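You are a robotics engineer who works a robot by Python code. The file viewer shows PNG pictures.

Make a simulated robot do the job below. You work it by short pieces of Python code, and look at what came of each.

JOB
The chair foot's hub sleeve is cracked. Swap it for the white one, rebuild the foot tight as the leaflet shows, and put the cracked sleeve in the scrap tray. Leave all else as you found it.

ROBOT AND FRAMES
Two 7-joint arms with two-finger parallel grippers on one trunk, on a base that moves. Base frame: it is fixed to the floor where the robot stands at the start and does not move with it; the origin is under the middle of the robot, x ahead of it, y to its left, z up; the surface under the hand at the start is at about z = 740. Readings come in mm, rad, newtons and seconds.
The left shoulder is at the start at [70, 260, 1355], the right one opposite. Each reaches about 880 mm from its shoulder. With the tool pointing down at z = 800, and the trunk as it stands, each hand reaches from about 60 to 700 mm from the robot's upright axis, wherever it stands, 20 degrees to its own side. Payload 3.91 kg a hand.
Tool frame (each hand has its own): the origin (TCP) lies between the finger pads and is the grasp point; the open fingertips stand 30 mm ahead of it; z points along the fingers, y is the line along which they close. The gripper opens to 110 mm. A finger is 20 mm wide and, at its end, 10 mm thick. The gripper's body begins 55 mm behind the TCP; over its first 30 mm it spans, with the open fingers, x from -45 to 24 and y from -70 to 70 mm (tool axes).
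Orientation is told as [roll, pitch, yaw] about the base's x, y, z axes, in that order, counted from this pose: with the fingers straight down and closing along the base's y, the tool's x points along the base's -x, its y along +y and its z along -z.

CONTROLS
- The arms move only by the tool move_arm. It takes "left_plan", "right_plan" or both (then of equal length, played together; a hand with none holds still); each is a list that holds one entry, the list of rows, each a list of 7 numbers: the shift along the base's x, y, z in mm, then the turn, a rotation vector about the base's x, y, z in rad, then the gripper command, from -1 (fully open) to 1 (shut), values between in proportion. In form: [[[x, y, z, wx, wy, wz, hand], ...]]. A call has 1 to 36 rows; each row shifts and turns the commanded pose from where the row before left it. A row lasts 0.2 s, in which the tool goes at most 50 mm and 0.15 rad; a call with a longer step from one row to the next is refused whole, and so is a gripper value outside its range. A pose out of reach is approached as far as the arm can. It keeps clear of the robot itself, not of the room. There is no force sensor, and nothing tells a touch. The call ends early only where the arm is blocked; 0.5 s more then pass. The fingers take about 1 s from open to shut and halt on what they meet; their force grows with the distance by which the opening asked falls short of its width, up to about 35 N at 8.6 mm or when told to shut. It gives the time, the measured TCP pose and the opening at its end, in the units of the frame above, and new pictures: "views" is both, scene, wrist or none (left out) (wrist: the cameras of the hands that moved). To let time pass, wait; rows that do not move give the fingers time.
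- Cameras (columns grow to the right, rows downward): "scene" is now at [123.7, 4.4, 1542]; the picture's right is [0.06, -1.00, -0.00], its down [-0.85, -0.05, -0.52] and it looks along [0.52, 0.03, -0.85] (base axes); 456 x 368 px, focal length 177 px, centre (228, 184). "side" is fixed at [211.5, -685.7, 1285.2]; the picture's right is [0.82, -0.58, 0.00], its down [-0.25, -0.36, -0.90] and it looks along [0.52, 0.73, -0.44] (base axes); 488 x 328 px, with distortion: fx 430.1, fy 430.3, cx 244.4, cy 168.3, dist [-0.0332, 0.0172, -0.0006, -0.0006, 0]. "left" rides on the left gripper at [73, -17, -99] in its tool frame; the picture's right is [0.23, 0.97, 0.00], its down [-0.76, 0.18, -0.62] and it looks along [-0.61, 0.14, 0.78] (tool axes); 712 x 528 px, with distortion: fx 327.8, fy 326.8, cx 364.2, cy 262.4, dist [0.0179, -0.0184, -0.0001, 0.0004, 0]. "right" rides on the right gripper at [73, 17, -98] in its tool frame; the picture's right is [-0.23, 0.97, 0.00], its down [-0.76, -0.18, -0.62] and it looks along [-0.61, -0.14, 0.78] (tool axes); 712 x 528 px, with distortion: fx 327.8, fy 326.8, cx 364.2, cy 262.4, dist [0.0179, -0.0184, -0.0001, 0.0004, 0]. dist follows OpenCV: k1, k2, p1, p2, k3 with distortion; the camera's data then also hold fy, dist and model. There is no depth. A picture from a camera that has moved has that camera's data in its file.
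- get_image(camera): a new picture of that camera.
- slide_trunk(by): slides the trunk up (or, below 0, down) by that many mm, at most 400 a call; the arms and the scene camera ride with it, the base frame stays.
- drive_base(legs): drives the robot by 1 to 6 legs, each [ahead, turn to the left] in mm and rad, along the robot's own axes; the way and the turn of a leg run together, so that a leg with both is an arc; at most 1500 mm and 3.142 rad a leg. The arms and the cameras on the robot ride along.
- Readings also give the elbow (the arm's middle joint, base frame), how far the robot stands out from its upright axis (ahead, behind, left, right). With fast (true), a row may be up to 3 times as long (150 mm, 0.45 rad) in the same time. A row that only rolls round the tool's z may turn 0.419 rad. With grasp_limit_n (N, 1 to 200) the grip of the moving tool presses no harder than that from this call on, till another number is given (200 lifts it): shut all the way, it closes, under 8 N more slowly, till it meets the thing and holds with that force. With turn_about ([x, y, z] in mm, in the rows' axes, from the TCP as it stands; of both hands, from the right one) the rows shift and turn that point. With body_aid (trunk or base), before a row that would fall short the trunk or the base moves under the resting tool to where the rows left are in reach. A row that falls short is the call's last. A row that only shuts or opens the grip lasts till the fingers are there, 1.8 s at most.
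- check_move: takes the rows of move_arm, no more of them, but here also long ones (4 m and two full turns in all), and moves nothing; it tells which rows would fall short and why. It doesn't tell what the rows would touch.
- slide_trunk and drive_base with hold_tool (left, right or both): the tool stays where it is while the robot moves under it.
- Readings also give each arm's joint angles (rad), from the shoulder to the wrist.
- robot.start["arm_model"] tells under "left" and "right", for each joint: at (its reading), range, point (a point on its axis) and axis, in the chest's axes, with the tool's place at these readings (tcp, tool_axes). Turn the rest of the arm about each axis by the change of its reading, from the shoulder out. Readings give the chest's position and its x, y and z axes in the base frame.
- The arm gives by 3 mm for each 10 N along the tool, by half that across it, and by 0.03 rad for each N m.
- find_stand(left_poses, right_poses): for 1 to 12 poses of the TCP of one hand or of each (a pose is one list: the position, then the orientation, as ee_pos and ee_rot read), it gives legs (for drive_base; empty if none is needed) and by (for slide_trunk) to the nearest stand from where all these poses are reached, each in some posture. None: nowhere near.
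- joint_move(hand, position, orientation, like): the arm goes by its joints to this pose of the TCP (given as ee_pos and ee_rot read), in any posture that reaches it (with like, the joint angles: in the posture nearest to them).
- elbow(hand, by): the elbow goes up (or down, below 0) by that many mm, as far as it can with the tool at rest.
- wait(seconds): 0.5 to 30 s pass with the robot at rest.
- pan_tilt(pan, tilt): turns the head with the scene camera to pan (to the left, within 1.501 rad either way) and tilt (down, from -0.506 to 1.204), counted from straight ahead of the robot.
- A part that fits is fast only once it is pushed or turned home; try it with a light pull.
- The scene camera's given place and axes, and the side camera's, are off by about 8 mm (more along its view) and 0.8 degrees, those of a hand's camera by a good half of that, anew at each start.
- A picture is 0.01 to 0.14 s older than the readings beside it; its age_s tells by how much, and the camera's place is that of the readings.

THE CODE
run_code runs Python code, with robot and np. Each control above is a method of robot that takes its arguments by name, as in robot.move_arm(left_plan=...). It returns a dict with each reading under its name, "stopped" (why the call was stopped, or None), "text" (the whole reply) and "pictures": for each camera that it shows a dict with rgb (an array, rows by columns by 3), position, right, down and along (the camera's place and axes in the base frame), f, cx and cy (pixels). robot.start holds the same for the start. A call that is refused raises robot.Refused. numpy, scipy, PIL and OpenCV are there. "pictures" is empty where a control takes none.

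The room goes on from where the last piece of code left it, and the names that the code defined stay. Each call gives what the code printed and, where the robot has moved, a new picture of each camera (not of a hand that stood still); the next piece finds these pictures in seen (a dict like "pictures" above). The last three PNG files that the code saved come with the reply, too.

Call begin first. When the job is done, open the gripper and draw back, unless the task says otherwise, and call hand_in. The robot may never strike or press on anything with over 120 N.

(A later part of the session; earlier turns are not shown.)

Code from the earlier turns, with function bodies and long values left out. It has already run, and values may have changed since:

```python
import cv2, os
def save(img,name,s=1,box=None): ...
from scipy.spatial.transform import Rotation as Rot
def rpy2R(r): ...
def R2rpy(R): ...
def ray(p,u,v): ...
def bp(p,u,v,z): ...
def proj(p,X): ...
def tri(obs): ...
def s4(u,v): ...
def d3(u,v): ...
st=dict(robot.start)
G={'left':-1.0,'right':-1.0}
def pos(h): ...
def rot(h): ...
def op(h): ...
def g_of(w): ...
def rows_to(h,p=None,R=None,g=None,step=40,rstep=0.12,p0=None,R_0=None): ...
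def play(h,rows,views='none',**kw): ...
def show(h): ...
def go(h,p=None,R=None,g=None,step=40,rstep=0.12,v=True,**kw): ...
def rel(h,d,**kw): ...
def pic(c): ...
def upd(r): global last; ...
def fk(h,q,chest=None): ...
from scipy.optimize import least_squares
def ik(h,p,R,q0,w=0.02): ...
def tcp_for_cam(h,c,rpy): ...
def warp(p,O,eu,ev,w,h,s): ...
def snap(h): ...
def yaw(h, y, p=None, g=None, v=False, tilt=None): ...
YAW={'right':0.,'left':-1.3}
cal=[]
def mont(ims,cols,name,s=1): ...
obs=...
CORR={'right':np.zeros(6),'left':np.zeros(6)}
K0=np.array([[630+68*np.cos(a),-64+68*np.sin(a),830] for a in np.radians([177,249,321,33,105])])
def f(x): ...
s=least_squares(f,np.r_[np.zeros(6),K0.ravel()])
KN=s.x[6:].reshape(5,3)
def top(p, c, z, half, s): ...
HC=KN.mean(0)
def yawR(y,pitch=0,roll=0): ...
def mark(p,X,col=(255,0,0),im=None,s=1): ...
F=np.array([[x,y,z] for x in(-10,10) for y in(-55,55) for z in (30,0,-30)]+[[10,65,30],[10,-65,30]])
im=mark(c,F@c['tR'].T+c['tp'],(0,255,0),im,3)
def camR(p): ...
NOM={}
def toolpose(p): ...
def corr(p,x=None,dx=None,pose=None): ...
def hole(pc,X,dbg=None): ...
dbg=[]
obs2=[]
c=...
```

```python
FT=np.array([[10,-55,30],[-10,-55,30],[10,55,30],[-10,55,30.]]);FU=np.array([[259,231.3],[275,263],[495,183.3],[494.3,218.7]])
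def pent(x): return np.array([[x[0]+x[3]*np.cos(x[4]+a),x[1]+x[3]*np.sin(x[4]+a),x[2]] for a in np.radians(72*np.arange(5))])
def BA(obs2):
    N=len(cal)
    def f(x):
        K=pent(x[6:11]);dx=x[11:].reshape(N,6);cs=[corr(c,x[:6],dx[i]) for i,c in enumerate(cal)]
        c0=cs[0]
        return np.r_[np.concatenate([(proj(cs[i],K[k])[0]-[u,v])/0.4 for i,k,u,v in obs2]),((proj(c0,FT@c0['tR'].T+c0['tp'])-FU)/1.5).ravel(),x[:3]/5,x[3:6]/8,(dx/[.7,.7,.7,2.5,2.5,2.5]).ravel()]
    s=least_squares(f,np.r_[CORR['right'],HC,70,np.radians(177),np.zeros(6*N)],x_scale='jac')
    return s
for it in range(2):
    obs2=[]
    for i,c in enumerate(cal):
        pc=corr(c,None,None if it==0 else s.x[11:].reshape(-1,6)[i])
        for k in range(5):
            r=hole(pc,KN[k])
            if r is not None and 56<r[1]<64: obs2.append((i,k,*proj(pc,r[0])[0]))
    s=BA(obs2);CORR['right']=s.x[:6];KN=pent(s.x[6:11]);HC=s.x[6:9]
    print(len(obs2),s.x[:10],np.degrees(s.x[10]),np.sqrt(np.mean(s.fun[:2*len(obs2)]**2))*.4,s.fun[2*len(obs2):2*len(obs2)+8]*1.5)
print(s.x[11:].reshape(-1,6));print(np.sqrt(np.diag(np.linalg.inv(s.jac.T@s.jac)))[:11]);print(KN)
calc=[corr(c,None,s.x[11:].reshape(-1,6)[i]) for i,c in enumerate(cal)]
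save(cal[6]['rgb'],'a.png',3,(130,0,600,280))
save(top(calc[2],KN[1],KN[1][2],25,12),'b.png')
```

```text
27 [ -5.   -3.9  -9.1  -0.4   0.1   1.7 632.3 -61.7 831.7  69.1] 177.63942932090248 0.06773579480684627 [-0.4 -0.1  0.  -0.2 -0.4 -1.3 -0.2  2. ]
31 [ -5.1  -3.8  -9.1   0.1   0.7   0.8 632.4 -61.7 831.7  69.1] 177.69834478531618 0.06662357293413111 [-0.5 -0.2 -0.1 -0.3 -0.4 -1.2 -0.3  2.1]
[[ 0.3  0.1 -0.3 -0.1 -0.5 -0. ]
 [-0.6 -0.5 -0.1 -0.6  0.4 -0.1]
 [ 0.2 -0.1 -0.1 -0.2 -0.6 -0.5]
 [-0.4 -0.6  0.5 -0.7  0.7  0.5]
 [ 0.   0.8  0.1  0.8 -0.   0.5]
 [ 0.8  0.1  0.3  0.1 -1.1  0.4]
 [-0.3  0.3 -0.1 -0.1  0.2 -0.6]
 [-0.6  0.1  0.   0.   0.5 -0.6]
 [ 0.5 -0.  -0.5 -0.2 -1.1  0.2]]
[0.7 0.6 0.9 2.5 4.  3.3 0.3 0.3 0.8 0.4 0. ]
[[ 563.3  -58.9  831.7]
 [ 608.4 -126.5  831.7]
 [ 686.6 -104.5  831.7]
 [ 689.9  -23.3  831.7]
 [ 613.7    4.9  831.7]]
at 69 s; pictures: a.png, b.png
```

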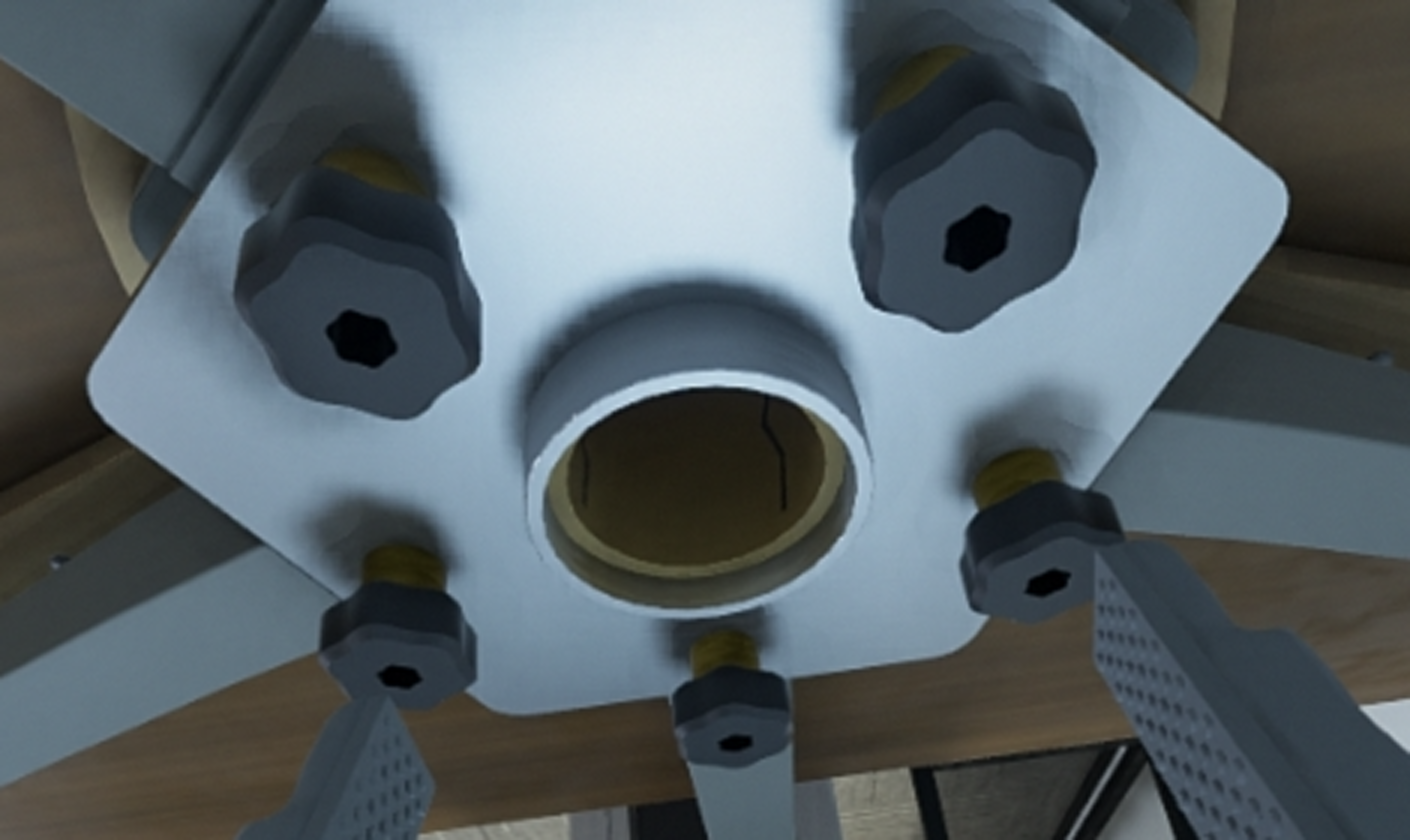

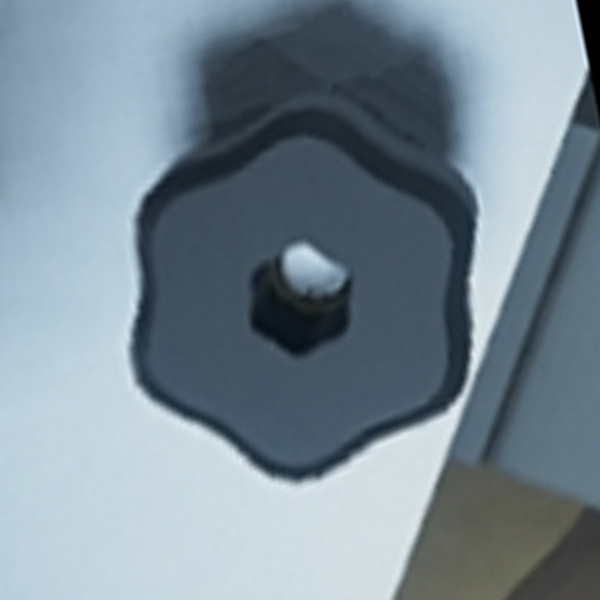

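```python
from scipy.ndimage import map_coordinates
def grad(p):
    if 'gm' not in p:
        g=cv2.GaussianBlur(p['rgb'].astype(np.float32),(0,0),0.8)
        p['gm']=np.sqrt((cv2.Sobel(g,cv2.CV_32F,1,0)**2+cv2.Sobel(g,cv2.CV_32F,0,1)**2).sum(2))
    return p['gm']
def escore(views,X):
    t=0
    for p in views:
        uv=proj(p,X); t+=np.mean(np.sqrt(map_coordinates(grad(p),uv[:,::-1].T,order=1,cval=0)))
    return t/len(views)
def circ(c,r,z,n=72):
    a=np.linspace(0,2*np.pi,n,endpoint=False);return np.c_[c[0]+r*np.cos(a),c[1]+r*np.sin(a),np.full(n,z)]
A0=np.radians(177.7)
def pentedge(ap,z):
    X=[]
    for k in range(5):
        a=A0+k*2*np.pi/5;u=np.array([np.cos(a),np.sin(a),0]);t=np.array([-u[1],u[0],0])
        for sdist in np.r_[-48:-20:3,22:49:3]: X.append(np.array([HC[0],HC[1],z])+ap*u+sdist*t)
    return np.array(X)
def scan(fn,A,B,views,ntop=6):
    M=np.array([[escore(views,fn(a,b)) for b in B] for a in A])
    from scipy.ndimage import maximum_filter
    idx=np.argwhere(M==maximum_filter(M,5));idx=sorted(idx,key=lambda t:-M[t[0],t[1]])[:ntop]
    for i,j in idx: print('  ',round(A[i],2),round(B[j],2),round(M[i,j],2))
print('plate');scan(pentedge,np.arange(80,100,.5),np.arange(795,815,.5),calc)
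print('collar');scan(lambda r,z:circ(HC,r,z),np.arange(22,36,.25),np.arange(800,826,.5),calc,8)
def drawc(p,Xs,s=3,col=(255,0,0)):
    im=cv2.resize(p['rgb'],None,fx=s,fy=s,interpolation=cv2.INTER_CUBIC)
    for X in Xs:
        uv=(proj(p,X)+.5)*s-.5
        for u,v in uv: cv2.circle(im,(int(round(u)),int(round(v))),1,col,-1)
    return im
Xs=[]
for k in range(5):
    Xs+= [circ(KN[k],15,831.7-13,36),circ(KN[k],8,805,24)]
save(drawc(calc[6],Xs),'a.png',1,(390,0,1800,840))
```

```text
plate
   87.0 804.0 16.64
   99.5 796.5 4.02
   91.0 813.5 3.95
   80.0 795.0 3.61
   80.0 798.5 3.57
collar
   29.25 820.0 22.39
   31.25 815.5 16.21
   32.25 819.5 13.77
   33.25 811.0 13.33
   27.75 813.0 12.71
   24.5 811.5 12.53
   32.5 805.0 12.01
   26.5 807.0 11.21
at 69 s; pictures: a.png
```

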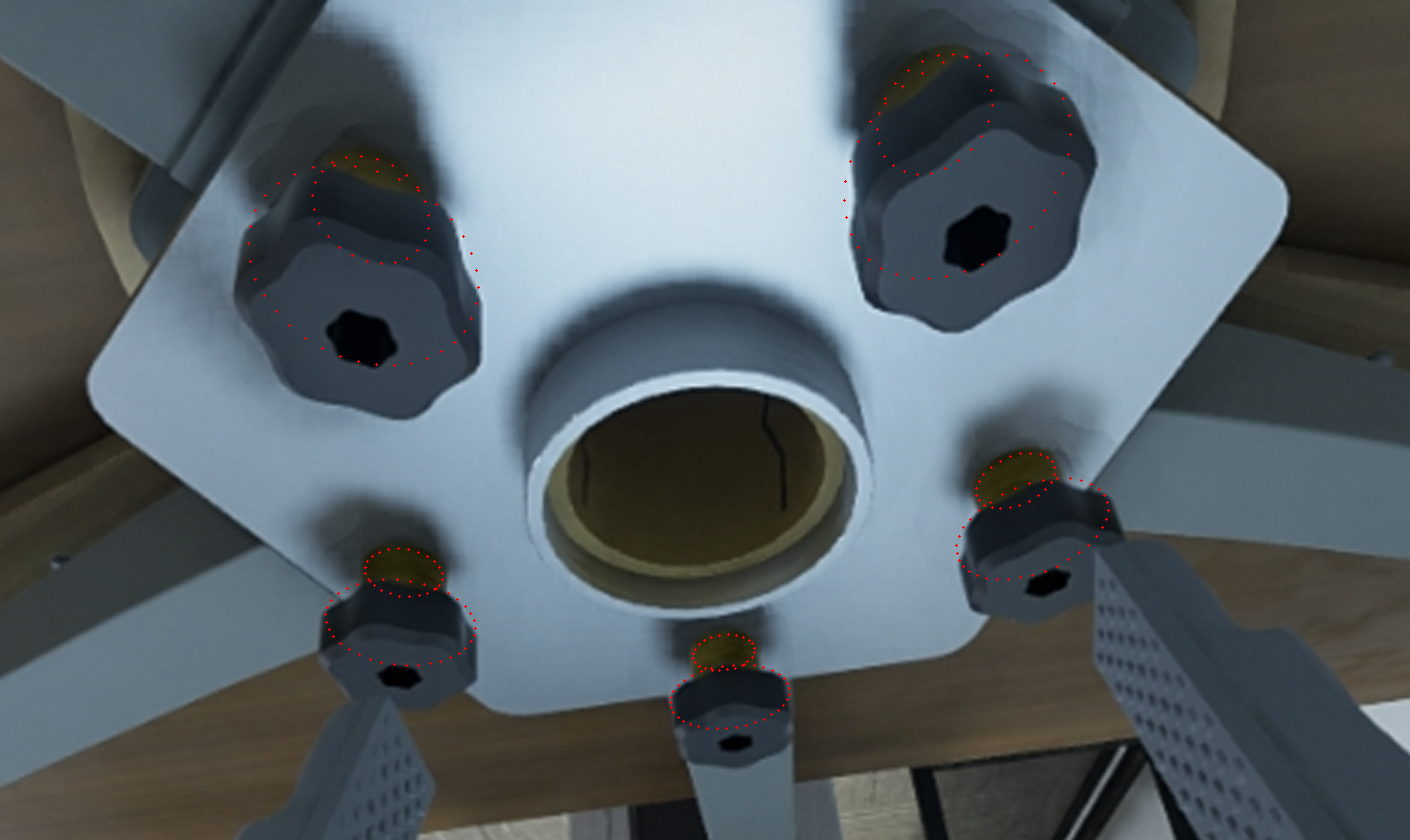

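```python
def locate(p,pts=None,v=False):
    # tool pose from the nut holes
    pts=KN if pts is None else pts
    dx=np.zeros(6)
    for it in range(2):
        pc=corr(p,None,dx);ob=[]
        for X in pts:
            uv=proj(pc,X)[0]
            if not(15<uv[0]<700 and 15<uv[1]<320): continue
            r=hole(pc,X)
            if r is not None and 54<r[1]<66: ob.append((X,proj(pc,r[0])[0]))
        f=lambda d: np.r_[np.concatenate([(proj(corr(p,None,d),X)[0]-uv)/0.15 for X,uv in ob]),d/[.7,.7,.7,2,2,2]]
        dx=least_squares(f,dx).x
    return corr(p,None,dx),len(ob)
def prec(a,n=2): return np.round(np.array(a,float),n).tolist()
def rep():
    p=snap('right');pc,n=locate(p)
    print('read',prec(pos('right'),1),prec(st['right_ee_rot'],3),'cam',prec(toolpose(p)[0],1),'vis',prec(pc['tp']),prec(R2rpy(pc['tR']),4),n)
rep()
for d in ([0,0,-20],[0,0,20],[10,0,0],[-10,0,0],[0,0,0],[0,1,0],[0,1,0],[0,-2,0]):
    play('right',[[*d,0,0,0,-1]]); rep()
upd(robot.wait(seconds=1));rep()
for w in (2.0,-2.0):
    play('right',[[0,0,0,0,0,w/8,-1]]*8); rep()
upd(robot.wait(seconds=1));rep()
```

```text
read [630.5, -64.2, 939.1] [-0.004, -0.003, -3.087] cam [631.4, -63.8, 939.0] vis [631.98, -63.47, 938.6] [-0.0041, -0.0039, -3.0849] 3
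read [630.9, -62.0, 918.3] [-0.003, -0.001, -3.083] cam [631.0, -62.4, 918.1] vis [631.03, -62.54, 918.71] [-0.0035, -0.0029, -3.0823] 3
read [631.2, -61.4, 937.9] [-0.005, -0.001, -3.083] cam [630.8, -61.6, 938.5] vis [630.19, -62.02, 938.7] [-0.0049, -0.0021, -3.0832] 3
read [643.1, -63.4, 938.0] [-0.003, -0.001, -3.083] cam [641.9, -63.3, 938.4] vis [641.69, -63.4, 938.65] [-0.004, -0.0033, -3.0832] 3
read [631.6, -66.0, 938.9] [-0.003, -0.001, -3.083] cam [631.3, -64.8, 938.4] vis [631.18, -63.56, 938.2] [-0.0046, -0.0022, -3.0838] 3
read [631.9, -66.0, 938.8] [-0.003, -0.001, -3.083] cam [631.7, -64.8, 938.3] vis [631.55, -63.54, 938.2] [-0.0048, -0.0027, -3.0836] 3
read [631.0, -62.9, 938.1] [-0.003, -0.001, -3.083] cam [631.5, -63.1, 938.2] vis [631.58, -62.5, 938.29] [-0.0046, -0.0022, -3.0835] 3
read [631.6, -62.2, 938.1] [-0.003, -0.001, -3.083] cam [631.9, -61.7, 937.9] vis [631.69, -61.25, 938.02] [-0.0046, -0.0031, -3.0831] 3
read [632.1, -63.8, 938.1] [-0.003, -0.001, -3.083] cam [632.1, -63.5, 938.7] vis [632.19, -62.85, 938.79] [-0.0036, -0.0028, -3.0832] 3
read [632.1, -63.6, 938.1] [-0.003, -0.001, -3.083] cam [632.1, -63.3, 938.7] vis [632.07, -62.7, 938.82] [-0.0036, -0.003, -3.083] 3
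read [632.3, -63.3, 938.1] [-0.001, -0.002, -1.08] cam [632.2, -62.9, 937.7] vis [631.98, -62.53, 938.07] [-0.0028, -0.0038, -1.0799] 4
read [632.7, -62.0, 938.3] [0.0, -0.003, -3.091] cam [632.7, -62.0, 938.3] vis [632.15, -61.96, 938.79] [-0.0005, -0.004, -3.089] 3
read [632.5, -62.4, 938.0] [0.001, -0.003, -3.083] cam [632.1, -62.3, 938.6] vis [631.89, -62.47, 938.62] [0.0003, -0.0025, -3.0835] 3
at 79 s; pictures: scene, side
```

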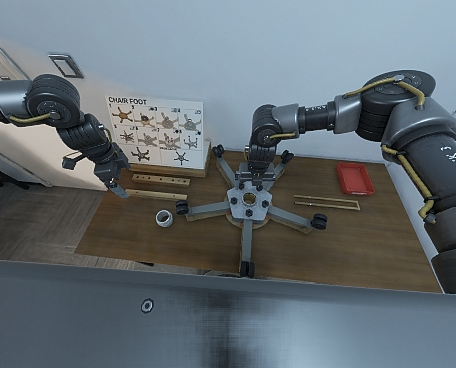

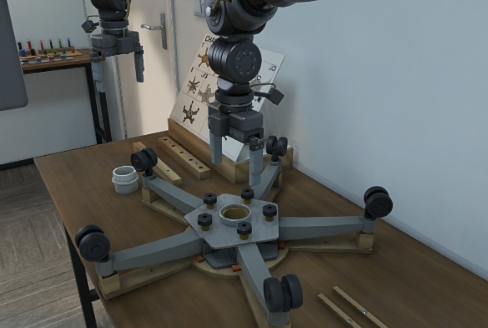

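```python
def tabz(views,c,half=40):
    out=[]
    for z in np.arange(732,748,1.):
        ims=[]
        for p in views:
            g=top(p,c,z,half,1.5).astype(np.float32).sum(2)
            g=cv2.GaussianBlur(g,(0,0),1.2)-cv2.GaussianBlur(g,(0,0),8);ims.append((g/g.std()).ravel())
        C=np.corrcoef(ims);out.append((z,round((C.sum()-len(ims))/len(ims)/(len(ims)-1),2)))
    return out
yaw('right',4.9,[560,-330,990],v=True);upd(robot.wait(seconds=0.5));v1=corr(snap('right'));print(st['right_elbow'])
yaw('right',4.9,[520,-450,960],v=True);upd(robot.wait(seconds=0.5));v2=corr(snap('right'));print(st['right_elbow'])
yaw('right',3.3,[520,-450,960],v=True);upd(robot.wait(seconds=0.5));v3=corr(snap('right'));print(st['right_elbow'])
print(tabz([v1,v2,v3],[480,-480]))
mont([v1['rgb'][:350],v2['rgb'][:350],v3['rgb'][:350]],2,'a.png')
def grid(im,c,half,s,step=50):
    im=im.copy()
    for x in np.arange(np.ceil((c[0]-half)/step)*step,c[0]+half,step):
        v=int((c[0]+half-x)*s);cv2.line(im,(0,v),(12,v),(255,255,0),1);cv2.putText(im,str(int(x)),(14,v+4),0,0.4,(255,255,0))
        for y in np.arange(np.ceil((c[1]-half)/step)*step,c[1]+half,step):
            u=int((c[1]+half-y)*s);cv2.drawMarker(im,(u,v),(255,255,0),cv2.MARKER_CROSS,5,1)
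    for y in np.arange(np.ceil((c[1]-half)/step)*step,c[1]+half,step):
        u=int((c[1]+half-y)*s);cv2.putText(im,str(int(y)),(u-15,12),0,0.4,(255,255,0))
    return im
save(grid(top(v1,[620,-560],740,340,1.5),[620,-560],340,1.5),'b.png')
```

```text
right pos [ 557.9 -330.7  990.2] rpy [0.0, 0.005, -1.382] open 110.0 q [1.777, 0.86, -2.164, 2.185, -1.127, -0.131, -2.073] t 82.4
[485.3, -531.0, 1358.4]
right pos [ 519.8 -449.1  960.3] rpy [-0.003, -0.003, -1.385] open 110.0 q [1.691, 1.213, -2.15, 2.093, -1.145, -0.188, -2.501] t 84.2
[378.3, -605.1, 1325.2]
right pos [ 521.9 -449.1  960.5] rpy [-0.003, -0.003, -2.988] open 110.0 q [1.623, 1.222, -2.066, 2.08, -1.168, -0.192, -0.911] t 87.5
[377.3, -607.6, 1323.9]
[(np.float64(732.0), np.float64(0.36)), (np.float64(733.0), np.float64(0.41)), (np.float64(734.0), np.float64(0.47)), (np.float64(735.0), np.float64(0.52)), (np.float64(736.0), np.float64(0.58)), (np.float64(737.0), np.float64(0.63)), (np.float64(738.0), np.float64(0.68)), (np.float64(739.0), np.float64(0.72)), (np.float64(740.0), np.float64(0.75)), (np.float64(741.0), np.float64(0.77)), (np.float64(742.0), np.float64(0.78)), (np.float64(743.0), np.float64(0.77)), (np.float64(744.0), np.float64(0.76)), (np.float64(745.0), np.float64(0.74)), (np.float64(746.0), np.float64(0.71)), (np.float64(747.0), np.float64(0.68))]
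at 88 s; pictures: scene, right, side, a.png, b.png
```

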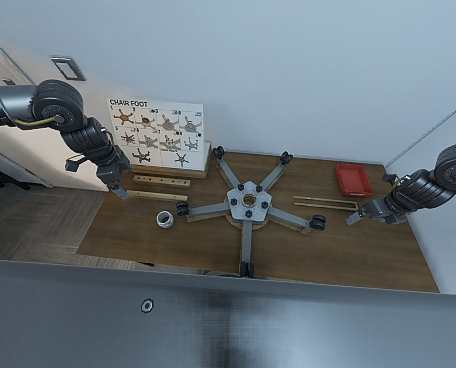

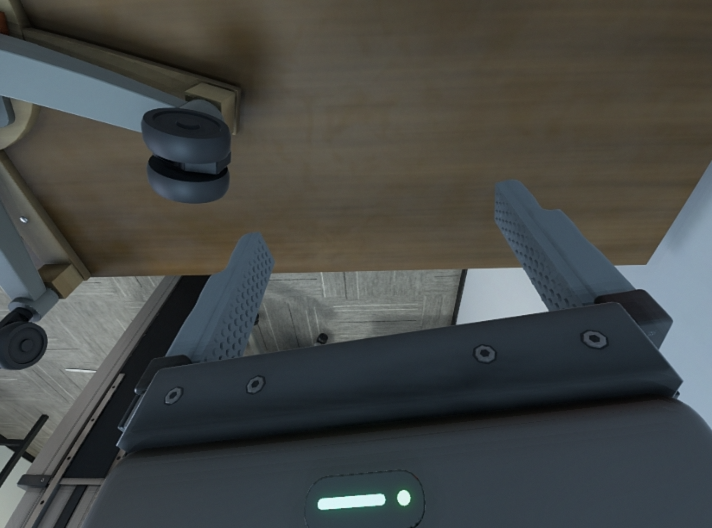

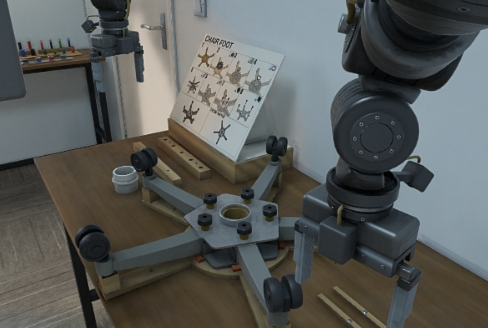

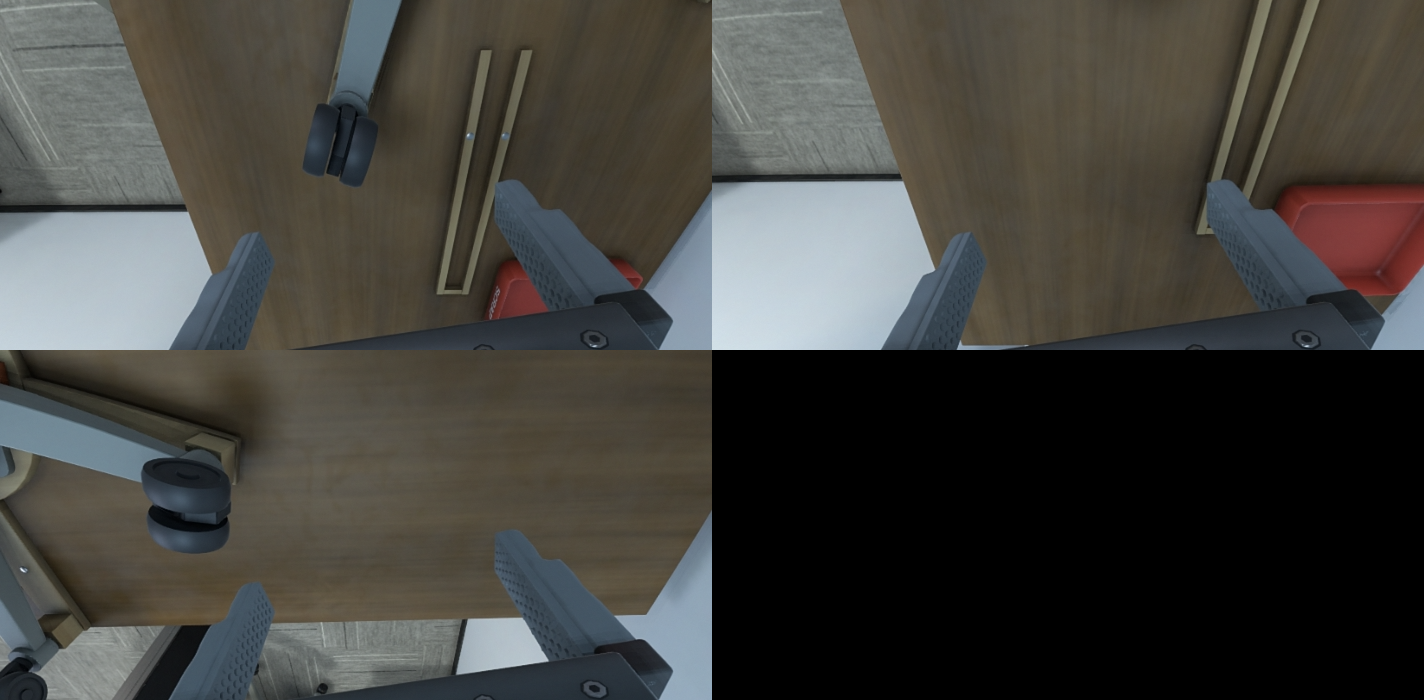

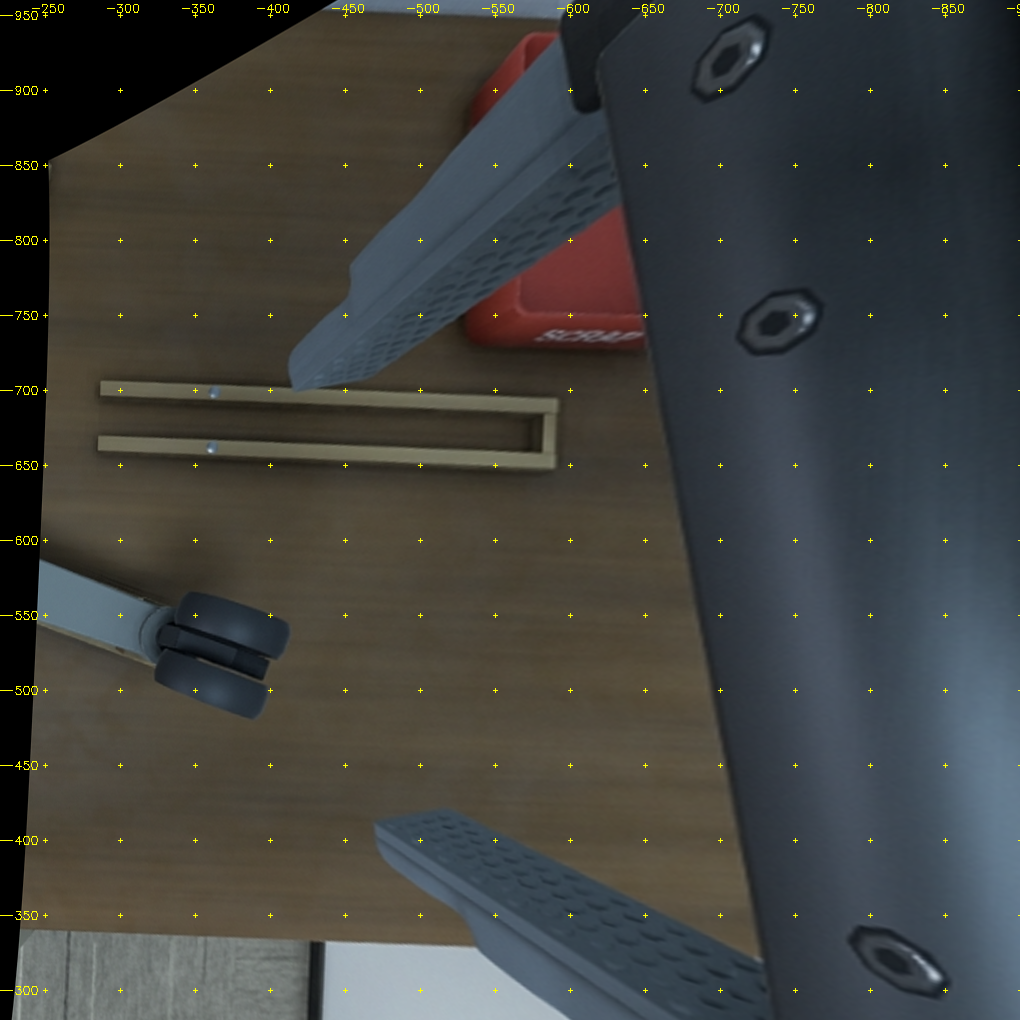

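```python
Y0=np.radians(-2.3)
def gripw(h,w,**kw):
    r=play(h,[[0,0,0,0,0,0,g_of(w)]],**kw); return op(h)
def settle(t=0.5): upd(robot.wait(seconds=t))
ys=Y0+np.radians(60)
yaw('right',3.3,[560,-250,980])
yaw('right',ys,[KN[0][0],KN[0][1],900],g=g_of(44),v=True)
yaw('right',ys,[KN[0][0],KN[0][1],872],v=True);settle()
p=snap('right');pc,n=locate(p);print(pc['tp'],n,prec(R2rpy(pc['tR']),4))
print(hole(corr(p),KN[0]))
```

```text
right pos [563.1 -59.8 900.9] rpy [0.0, 0.004, 1.008] open 44.5 q [1.405, 0.117, -1.944, 1.801, -1.225, -0.244, 2.234] t 94.2
right pos [564.  -57.5 871.5] rpy [0.003, 0.004, 1.011] open 44.5 q [1.347, 0.106, -1.97, 1.726, -1.187, -0.279, 2.171] t 94.9
[563.8 -58.5 870.8] 3 [0.002, 0.0027, 1.011]
(array([562.8, -58.7, 831.7]), 57.7265625)
at 95 s; pictures: scene, right, side
```

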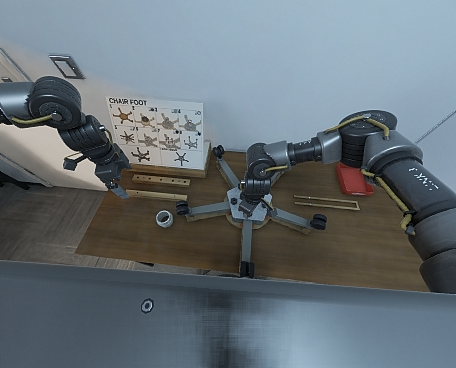

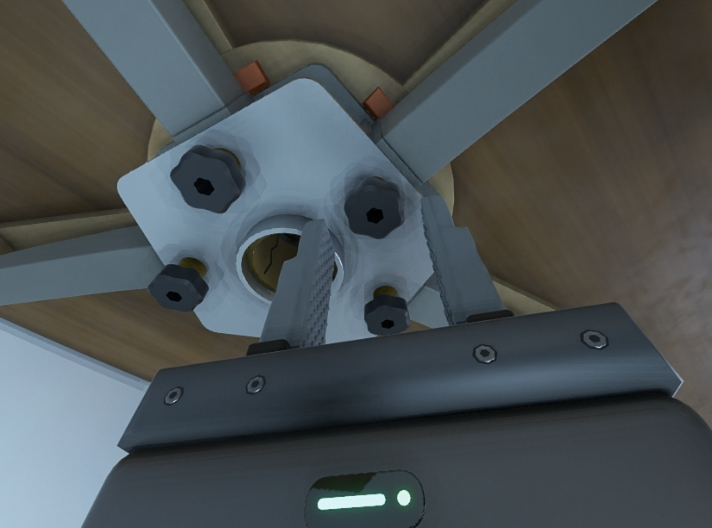

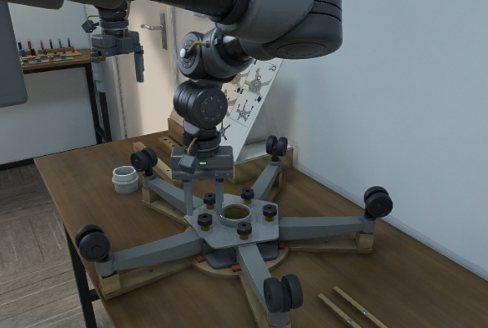

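```python
def mv(h,d=(0,0,0),w=(0,0,0),n=None,g=None,**kw):
    d=np.array(d,float);w=np.array(w,float)
    n=n or int(max(1,np.ceil(np.linalg.norm(d)/30),np.ceil(np.linalg.norm(w)/0.12)))
    return play(h,[[*map(float,d/n),*map(float,w/n),G[h] if g is None else g]]*n,**kw)
def vis(ex=()):
    p=snap('right');pc,n=locate(p,[KN[k] for k in range(5) if k not in ex]);pc['n']=n;return pc
def tiltfix(pc):
    z=pc['tR'][:,2];w=np.cross(z,[0,0,-1.]);return w
def knob_z(pc,k,z0):
    z=z0
    for it in range(3):
        r=hole(pc,np.r_[KN[k][:2],z])
        if r is None: return None
        o=pc['position'];d=r[0]-o
        t=((KN[k][:2]-o[:2])@d[:2])/(d[:2]@d[:2]);X=o+t*d;z=X[2]
    return round(z,2),round(r[1]),prec(X[:2]-KN[k][:2])
mv('right',np.r_[KN[0][:2],845]-pc['tp'],tiltfix(pc),n=2);settle()
pc=vis();print(pc['tp']-np.r_[KN[0][:2],0],pc['n'],prec(R2rpy(pc['tR']),4))
e=np.r_[KN[0][:2],845]-pc['tp']
if np.linalg.norm(e)>0.5: mv('right',e);settle();pc=vis();print(pc['tp']-np.r_[KN[0][:2],0])
print(gripw('right',0));settle();show('right')
pc=vis([0]);print(pc['tp']-np.r_[KN[0][:2],0],knob_z(pc,0,831.7))
save(pc['rgb'],'a.png',2)
for i in range(4):
    mv('right',w=[0,0,np.radians(15)],n=2);show('right')
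YAW['right']+=np.radians(60)
settle();pc=vis([0]);print(pc['tp']-np.r_[KN[0][:2],0],knob_z(pc,0,831.7))
```

```text
[ -0.8   0.6 846. ] 2 [-0.0008, -0.0082, 1.0109]
[  0.4  -0.2 845. ]
30.3
right pos [562.6 -59.2 844.7] rpy [0.0, -0.008, 1.012] open 30.3 q [1.295, 0.11, -1.99, 1.672, -1.14, -0.319, 2.112] t 99.0
[ -0.1   0.1 845. ] (np.float64(831.54), 59, [-0.12, 0.1])
right pos [562.5 -59.2 844.7] rpy [0.001, -0.008, 1.275] open 30.3 q [1.332, 0.096, -2.042, 1.686, -1.094, -0.291, 1.873] t 99.8
right pos [562.4 -59.1 844.7] rpy [0.002, -0.008, 1.533] open 30.3 q [1.351, 0.086, -2.072, 1.688, -1.068, -0.276, 1.625] t 100.5
right pos [562.3 -59.1 844.7] rpy [0.001, -0.007, 1.796] open 30.3 q [1.379, 0.066, -2.126, 1.689, -1.019, -0.25, 1.379] t 101.2
right pos [562.3 -59.1 844.8] rpy [0.002, -0.006, 2.056] open 30.3 q [1.398, 0.054, -2.157, 1.693, -0.99, -0.234, 1.134] t 101.9
[  0.    0.2 844.9] (np.float64(831.57), 59, [0.03, 0.01])
at 102 s; pictures: scene, right, side, a.png
```

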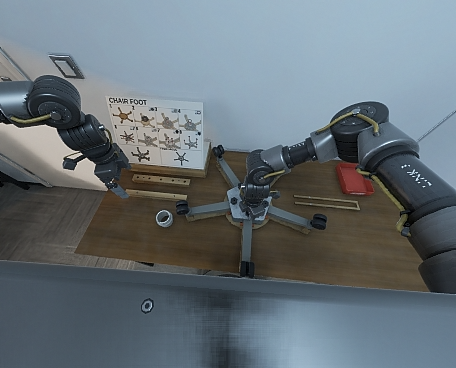

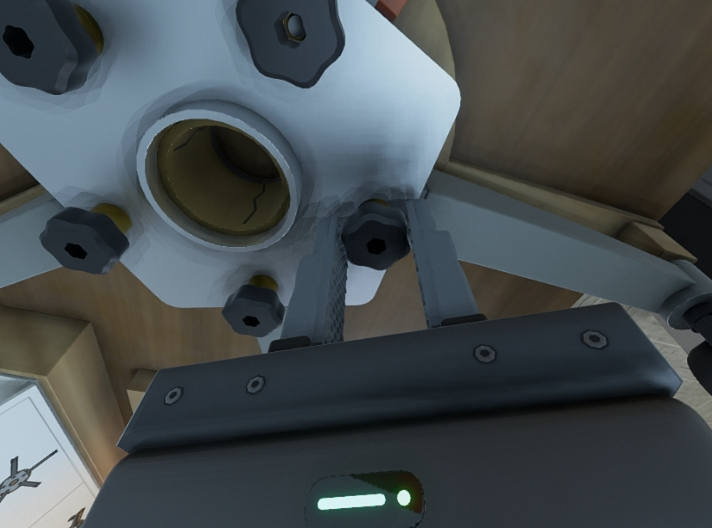

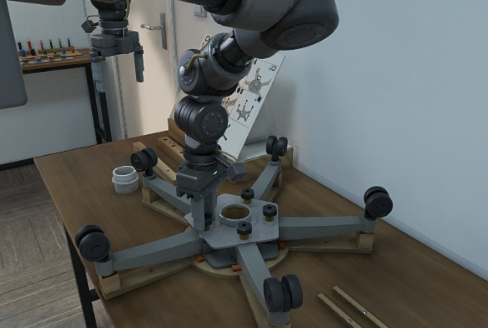

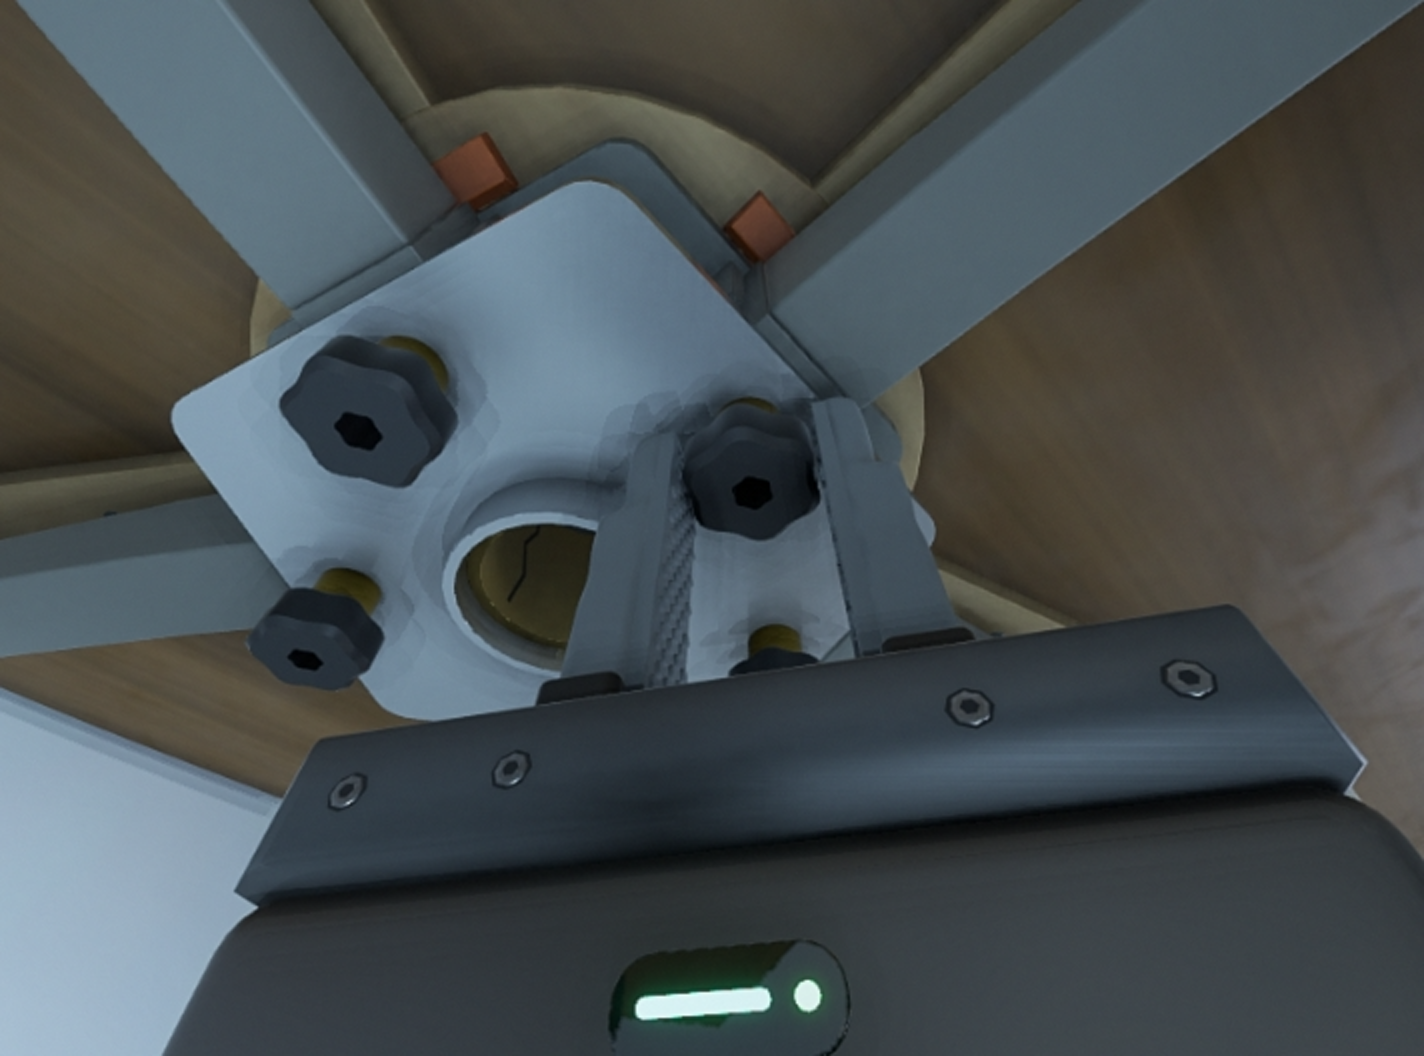

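```python
def hexang(pc,X):
    s=8;half=9
    g=top(pc,X,X[2],half,s).astype(float).sum(2)
    r=hole(pc,X)
    if r is None: return None
    cx=(X[1]+half-r[0][1])*s;cy=(X[0]+half-r[0][0])*s
    a=np.linspace(0,2*np.pi,180,endpoint=False);t=0
    for rr in (4.1,4.35,4.6):
        v=map_coordinates(g,[cy-rr*s*np.cos(a),cx-rr*s*np.sin(a)],order=1);t=t+np.sum(-v*np.exp(6j*a))
    return np.degrees(np.angle(t))/6
def kstate(k,z0):
    pc=vis([k]);r=knob_z(pc,k,z0)
    a=hexang(pc,np.r_[KN[k][:2],r[0]]) if r else None
    yw=np.degrees(R2rpy(pc['tR'])[2])
    print('tool',prec(pc['tp']-np.r_[KN[k][:2],0]),pc['n'],'yaw %.1f'%yw,'knob',r and (float(r[0]),r[1],r[2]),'hex %.1f rel %.1f'%(a,(a-yw+30)%60-30) if r else None,'open',op('right'))
    return pc,(float(r[0]) if r else z0)
z=831.6
pc,z=kstate(0,z)
for d in (30,50,50,50):
    mv('right',w=[0,0,np.radians(d)]);YAW['right']+=np.radians(d);settle();pc,z=kstate(0,z)
show('right')
```

```text
tool [0.0, 0.2, 844.92] 1 yaw 117.9 knob (831.55, 59, [0.03, 0.01]) hex -2.1 rel -0.0 open 30.3
tool [-0.27, 0.37, 845.13] 1 yaw 148.1 knob (834.94, 96, [-0.58, -0.67]) hex -12.6 rel 19.3 open 30.3
tool [-0.26, 0.06, 845.28] 2 yaw -162.0 knob (832.05, 60, [-0.01, 0.1]) hex 17.7 rel -0.3 open 30.3
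tool [-0.11, -0.99, 844.69] 1 yaw -112.0 knob (832.34, 57, [0.36, -0.22]) hex 7.9 rel -0.0 open 30.3
tool [0.05, -0.25, 845.38] 2 yaw -62.1 knob (832.14, 59, [-0.05, -0.02]) hex -2.2 rel -0.1 open 30.3
right pos [563.1 -59.4 845.4] rpy [0.004, -0.007, -1.084] open 30.3 q [1.421, 0.031, -2.194, 1.702, -0.969, -0.23, -1.979] t 111.5
at 111 s; pictures: scene, right, side
```

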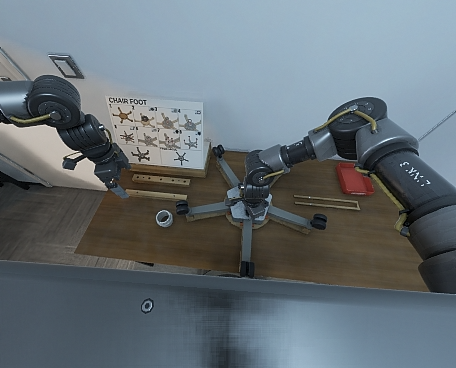

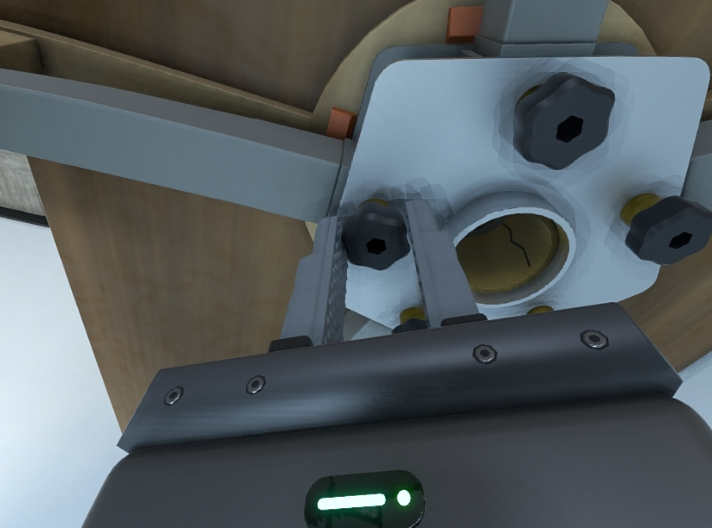

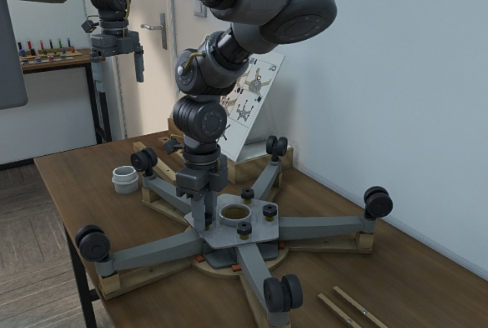

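```python
from scipy.optimize import minimize
_t=np.linspace(-0.36,0.36,5)
def hole2(pc,X,srch=3.0,AF=4.1):
    s=8;half=10
    im=top(pc,X,X[2],half,s).astype(np.float32); g=cv2.GaussianBlur(im,(0,0),1.0)
    g=np.log(g.sum(2)+20)
    def sc(dx,dy,a):
        dx=np.atleast_1d(dx)[:,None];dy=np.atleast_1d(dy)[:,None]
        an=np.repeat(a+np.pi/6+np.arange(6)*np.pi/3,5);t=np.tile(_t,6)*2*AF*np.tan(np.pi/6)
        nx,ny=np.cos(an),np.sin(an);out=[]
        for r in (AF+0.55,AF-0.55,AF+1.6):
            x=dx+r*nx-t*ny;y=dy+r*ny+t*nx
            out.append(map_coordinates(g,[(half-x)*s,(half-y)*s],order=1,mode='nearest'))
        d=out[0]-out[1]
        return np.mean(np.sqrt(np.abs(d)+0.02)*np.where(d>0,1,0.6),1)-1.0*np.std(out[2],1)
    gx,gy=[a.ravel() for a in np.meshgrid(np.arange(-srch,srch+.1,.4),np.arange(-srch,srch+.1,.4))]
    best=(-9,)
    for a in np.radians(np.arange(-30,30,10)):
        v=sc(gx,gy,a);i=v.argmax()
        if v[i]>best[0]: best=(v[i],gx[i],gy[i],a)
    x0=np.array(best[1:])*[1,1,4]
    r=minimize(lambda x:-sc(x[0],x[1],x[2]/4)[0],x0,method='Nelder-Mead',options=dict(xatol=.01,fatol=1e-4,initial_simplex=np.vstack([x0,x0+.25*np.eye(3)])))
    return np.array([X[0]+r.x[0],X[1]+r.x[1],X[2]]),-r.fun,(np.degrees(r.x[2]/4)+30)%60-30
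for i in (0,2,3,6,8):
    print([(prec(hole2(calc[i],KN[k])[0][:2]-KN[k][:2]),round(float(hole2(calc[i],KN[k])[1]),2),round(float(hole2(calc[i],KN[k])[2]),1)) for k in range(5)])
```

```text
[([-0.1, -0.12], 0.81, -7.8), ([-0.11, -0.01], 0.66, -3.0), ([-0.08, -0.2], 0.88, 0.4), ([0.19, 0.11], 0.98, -0.7), ([0.13, 0.09], 1.01, -0.5)]
[([-0.08, 0.02], 1.15, -4.4), ([0.01, 0.05], 0.85, 0.1), ([-0.06, 0.01], 0.67, -3.5), ([-0.01, 0.02], 1.05, -2.5), ([-0.04, 0.02], 1.05, -2.7)]
[([0.25, 0.1], 0.99, -2.8), ([0.03, 0.12], 1.11, -3.2), ([-0.14, 0.18], 0.68, 0.1), ([-0.25, 0.08], 0.51, -5.5), ([-0.03, -0.02], 1.13, -2.4)]
[([-0.08, -0.04], 0.88, 1.7), ([-0.1, -0.04], 1.08, -2.2), ([0.02, -0.0], 1.34, -2.9), ([-0.01, 0.03], 1.33, -2.6), ([-0.04, -0.01], 1.05, -2.4)]
[([-0.11, -0.04], 1.04, 1.0), ([-0.5, -1.33], 0.16, -18.8), ([-0.25, -0.08], 0.38, 1.1), ([0.0, -0.0], 1.2, -2.9), ([-0.03, 0.13], 1.02, -1.0)]
at 111 s; pictures: none, as the robot has not moved
```

```python
def locate(p,pts=None,thr=0.6):
    pts=KN if pts is None else pts
    pc=corr(p);ob=[]
    for X in pts:
        uv=proj(pc,X)[0]
        if not(15<uv[0]<700 and 15<uv[1]<330): continue
        r=hole2(pc,X)
        if r[1]>thr: ob.append((X,proj(pc,r[0])[0]))
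    if not ob: return pc,0
    f=lambda d: np.r_[np.concatenate([(proj(corr(p,None,d),X)[0]-uv)/0.25 for X,uv in ob]),d/[.7,.7,.5,1.5,1.5,1.5]]
    dx=least_squares(f,np.zeros(6)).x
    return corr(p,None,dx),len(ob)
ON={k:True for k in range(5)}   # nuts that stand at their seated height (usable as marks)
def vis(ex=()):
    p=snap('right');pc,n=locate(p,[KN[k] for k in range(5) if k not in ex and ON[k]]);pc['n']=n;return pc
def held(pc,z0):
    # nut top, assumed on the tool's axis (x_tool=0): returns base point, score, angle relative to the tool
    X=pc['tp']+pc['tR']@[0,0,pc['tp'][2]-z0]
    r=hole2(pc,X);o=pc['position'];d=r[0]-o
    ex=pc['tR'][:,0];t=((pc['tp']-o)@ex)/(d@ex);Xn=o+t*d
    yw=np.degrees(R2rpy(pc['tR'])[2])
    return pc['tR'].T@(Xn-pc['tp']),r[1],(r[2]-yw+30)%60-30
def kstate(k,z0,tag=''):
    pc=vis([k]);t,sc,a=held(pc,z0)
    yw=np.degrees(R2rpy(pc['tR'])[2]);z=pc['tp'][2]-t[2]
    print(tag,'tool',prec(pc['tp']-np.r_[KN[k][:2],0],1),pc['n'],'yaw %.1f'%yw,'nut in tool',prec(t),'z %.2f'%z,'sc %.2f rel %.1f'%(sc,a),'open',op('right'))
    return pc,z
def centre(k,z,ex=None,tol=0.5):
    for it in range(3):
        settle();pc=vis([k]);e=np.r_[KN[k][:2],z]-pc['tp']
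        if np.linalg.norm(e)<tol: break
        mv('right',e)
    return pc
def roll(deg,dz=0,fast=False):
    a=np.radians(deg);n=int(np.ceil(abs(a)/0.145))
    mv('right',[0,0,dz],[0,0,a],n=n);YAW['right']+=a
TURN={k:0 for k in range(5)};TURN[0]=240;ON[0]=False
def stroke(k,z,back=True,deg=240):
    if back:
        gripw('right',42);roll(-deg)
    centre(k,z+13.3,tol=0.7)
    gripw('right',0);settle();pc,z1=kstate(k,z,'grip')
    roll(deg,0.8*deg/240);TURN[k]+=deg;settle();pc,z2=kstate(k,z1+.8,'turn %d'%TURN[k])
    mv('right',[0,0,2.5]);settle();pc,z3=kstate(k,z2+1,'lift')
    return z2,z3
z=832.3
for i in range(2):
    z,z3=stroke(0,z)
    mv('right',[0,0,-2.5])
```

```text
grip tool [0.5, 0.4, 845.3] 1 yaw 57.7 nut in tool [-0.0, -0.05, 13.97] z 831.32 sc 1.20 rel -1.7 open 30.2
turn 480 tool [0.3, -0.5, 846.1] 2 yaw -62.0 nut in tool [0.0, -0.08, 13.94] z 832.18 sc 1.13 rel -1.8 open 30.2
lift tool [0.4, -0.5, 846.1] 2 yaw -62.1 nut in tool [0.0, -0.12, 13.9] z 832.19 sc 1.15 rel 1.4 open 30.2
grip tool [0.3, -0.8, 844.7] 1 yaw 57.7 nut in tool [-0.0, 0.15, 11.12] z 833.58 sc 1.21 rel -1.7 open 30.3
turn 720 tool [-0.1, 0.6, 845.7] 2 yaw -61.8 nut in tool [0.0, 0.17, 11.13] z 834.55 sc 1.11 rel -2.1 open 30.3
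lift tool [-0.1, 0.6, 845.7] 2 yaw -61.8 nut in tool [0.0, 0.11, 11.15] z 834.55 sc 1.09 rel -2.9 open 30.3
at 148 s; pictures: scene, side
```

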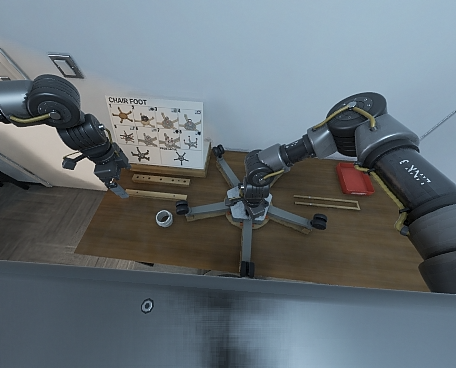

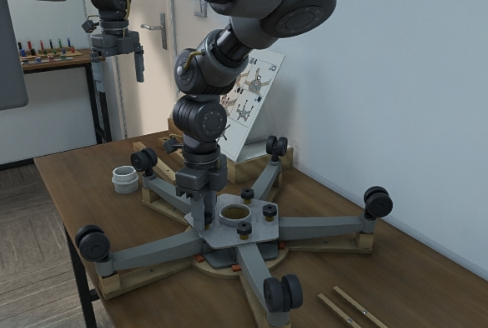

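```python
PITCH=1.25
def knz(k): return 831.7+TURN[k]*PITCH/360
def visk(k,own=True):
    pts=[KN[j] for j in range(5) if j!=k and ON[j]]
    if own: pts.append(np.r_[KN[k][:2],knz(k)])
    pc,n=locate(snap('right'),pts);pc['n']=n;return pc
def centre(k,z,tol=0.6):
    for it in range(3):
        settle();pc=visk(k);e=np.r_[KN[k][:2],z]-pc['tp']
        if np.linalg.norm(e)<tol: break
        w=tiltfix(pc)
        mv('right',e,w if np.linalg.norm(w)>0.008 else (0,0,0))
    return pc
def stroke(k,back=True,deg=240,test=True):
    if back:
        gripw('right',42);roll(-deg)
    centre(k,knz(k)+13.3)
    gripw('right',0)
    roll(deg,deg*PITCH/360);TURN[k]+=deg;settle();pc,z2=kstate(k,knz(k),'turn %d'%TURN[k])
    if not test: return False
    za=pos('right')[2]
    mv('right',[0,0,3]);settle();pc,z3=kstate(k,knz(k)+1,'  lift')
    if z3-z2>1.6: return True
    mv('right',[0,0,-3]);return False
for i in range(5):
    free=stroke(0)
    if free: break
print(free)
```

```text
turn 960 tool [0.1, -0.0, 848.0] 2 yaw -62.0 nut in tool [-0.0, 0.04, 13.57] z 834.42 sc 1.13 rel 0.3 open 30.5
  lift tool [0.2, -0.0, 848.0] 2 yaw -62.0 nut in tool [-0.0, 0.01, 13.57] z 834.43 sc 1.12 rel 1.0 open 30.5
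turn 1200 tool [0.4, -0.4, 848.8] 2 yaw -62.1 nut in tool [0.0, -0.06, 14.32] z 834.53 sc 1.14 rel 1.2 open 30.1
  lift tool [0.4, -0.4, 848.8] 2 yaw -62.2 nut in tool [0.0, -0.06, 14.32] z 834.53 sc 1.12 rel 0.6 open 30.1
turn 1440 tool [0.3, -0.3, 849.3] 2 yaw -61.9 nut in tool [-0.0, -0.07, 13.87] z 835.46 sc 1.11 rel 0.2 open 30.4
  lift tool [0.2, -0.3, 849.6] 2 yaw -62.0 nut in tool [-0.0, -0.09, 13.86] z 835.70 sc 1.11 rel 0.5 open 30.4
turn 1680 tool [0.0, 0.2, 850.1] 2 yaw -62.1 nut in tool [-0.0, -0.02, 14.02] z 836.04 sc 1.09 rel 3.4 open 30.6
  lift tool [0.3, -0.3, 851.8] 2 yaw -62.1 nut in tool [-0.0, -0.0, 14.02] z 837.82 sc 1.12 rel -1.1 open 30.6
True
at 220 s; pictures: scene, right, side
```

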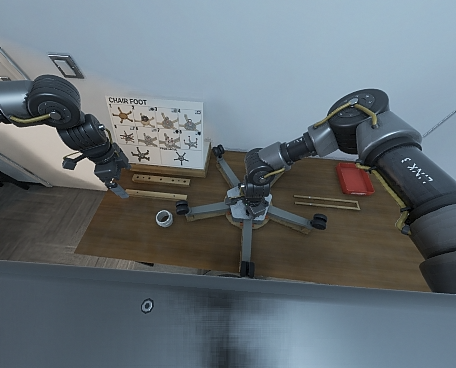

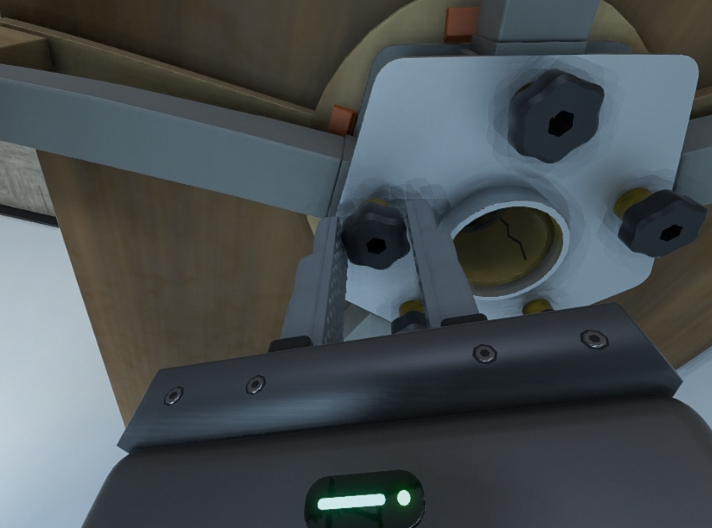

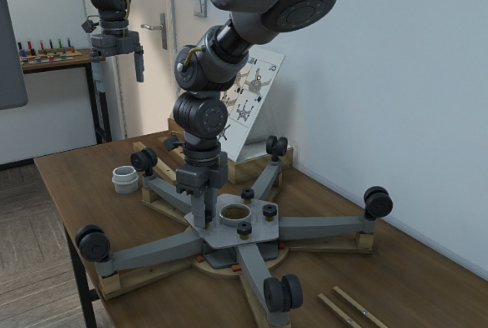

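```python
z=837.8
for d in (3,4):
    mv('right',[0,0,d]);settle();pc,z2=kstate(0,z+d,'lift')
    ok=z2-z>d-1.6;z=z2
    if not ok: break
if ok:
    mv('right',[0,0,25]);settle();pc,z=kstate(0,z+25,'up');save(pc['rgb'],'a.png',3,(200,60,600,330))
```

```text
lift tool [0.6, -0.0, 855.3] 2 yaw -62.1 nut in tool [0.0, -0.02, 14.03] z 841.26 sc 1.14 rel 3.3 open 30.6
lift tool [0.2, 0.1, 859.6] 2 yaw -62.1 nut in tool [-0.0, -0.03, 14.02] z 845.58 sc 1.13 rel 1.7 open 30.6
up tool [-0.6, 0.6, 885.2] 4 yaw -62.1 nut in tool [0.0, -0.01, 14.04] z 871.21 sc 1.12 rel 1.5 open 30.6
at 224 s; pictures: scene, right, side, a.png
```

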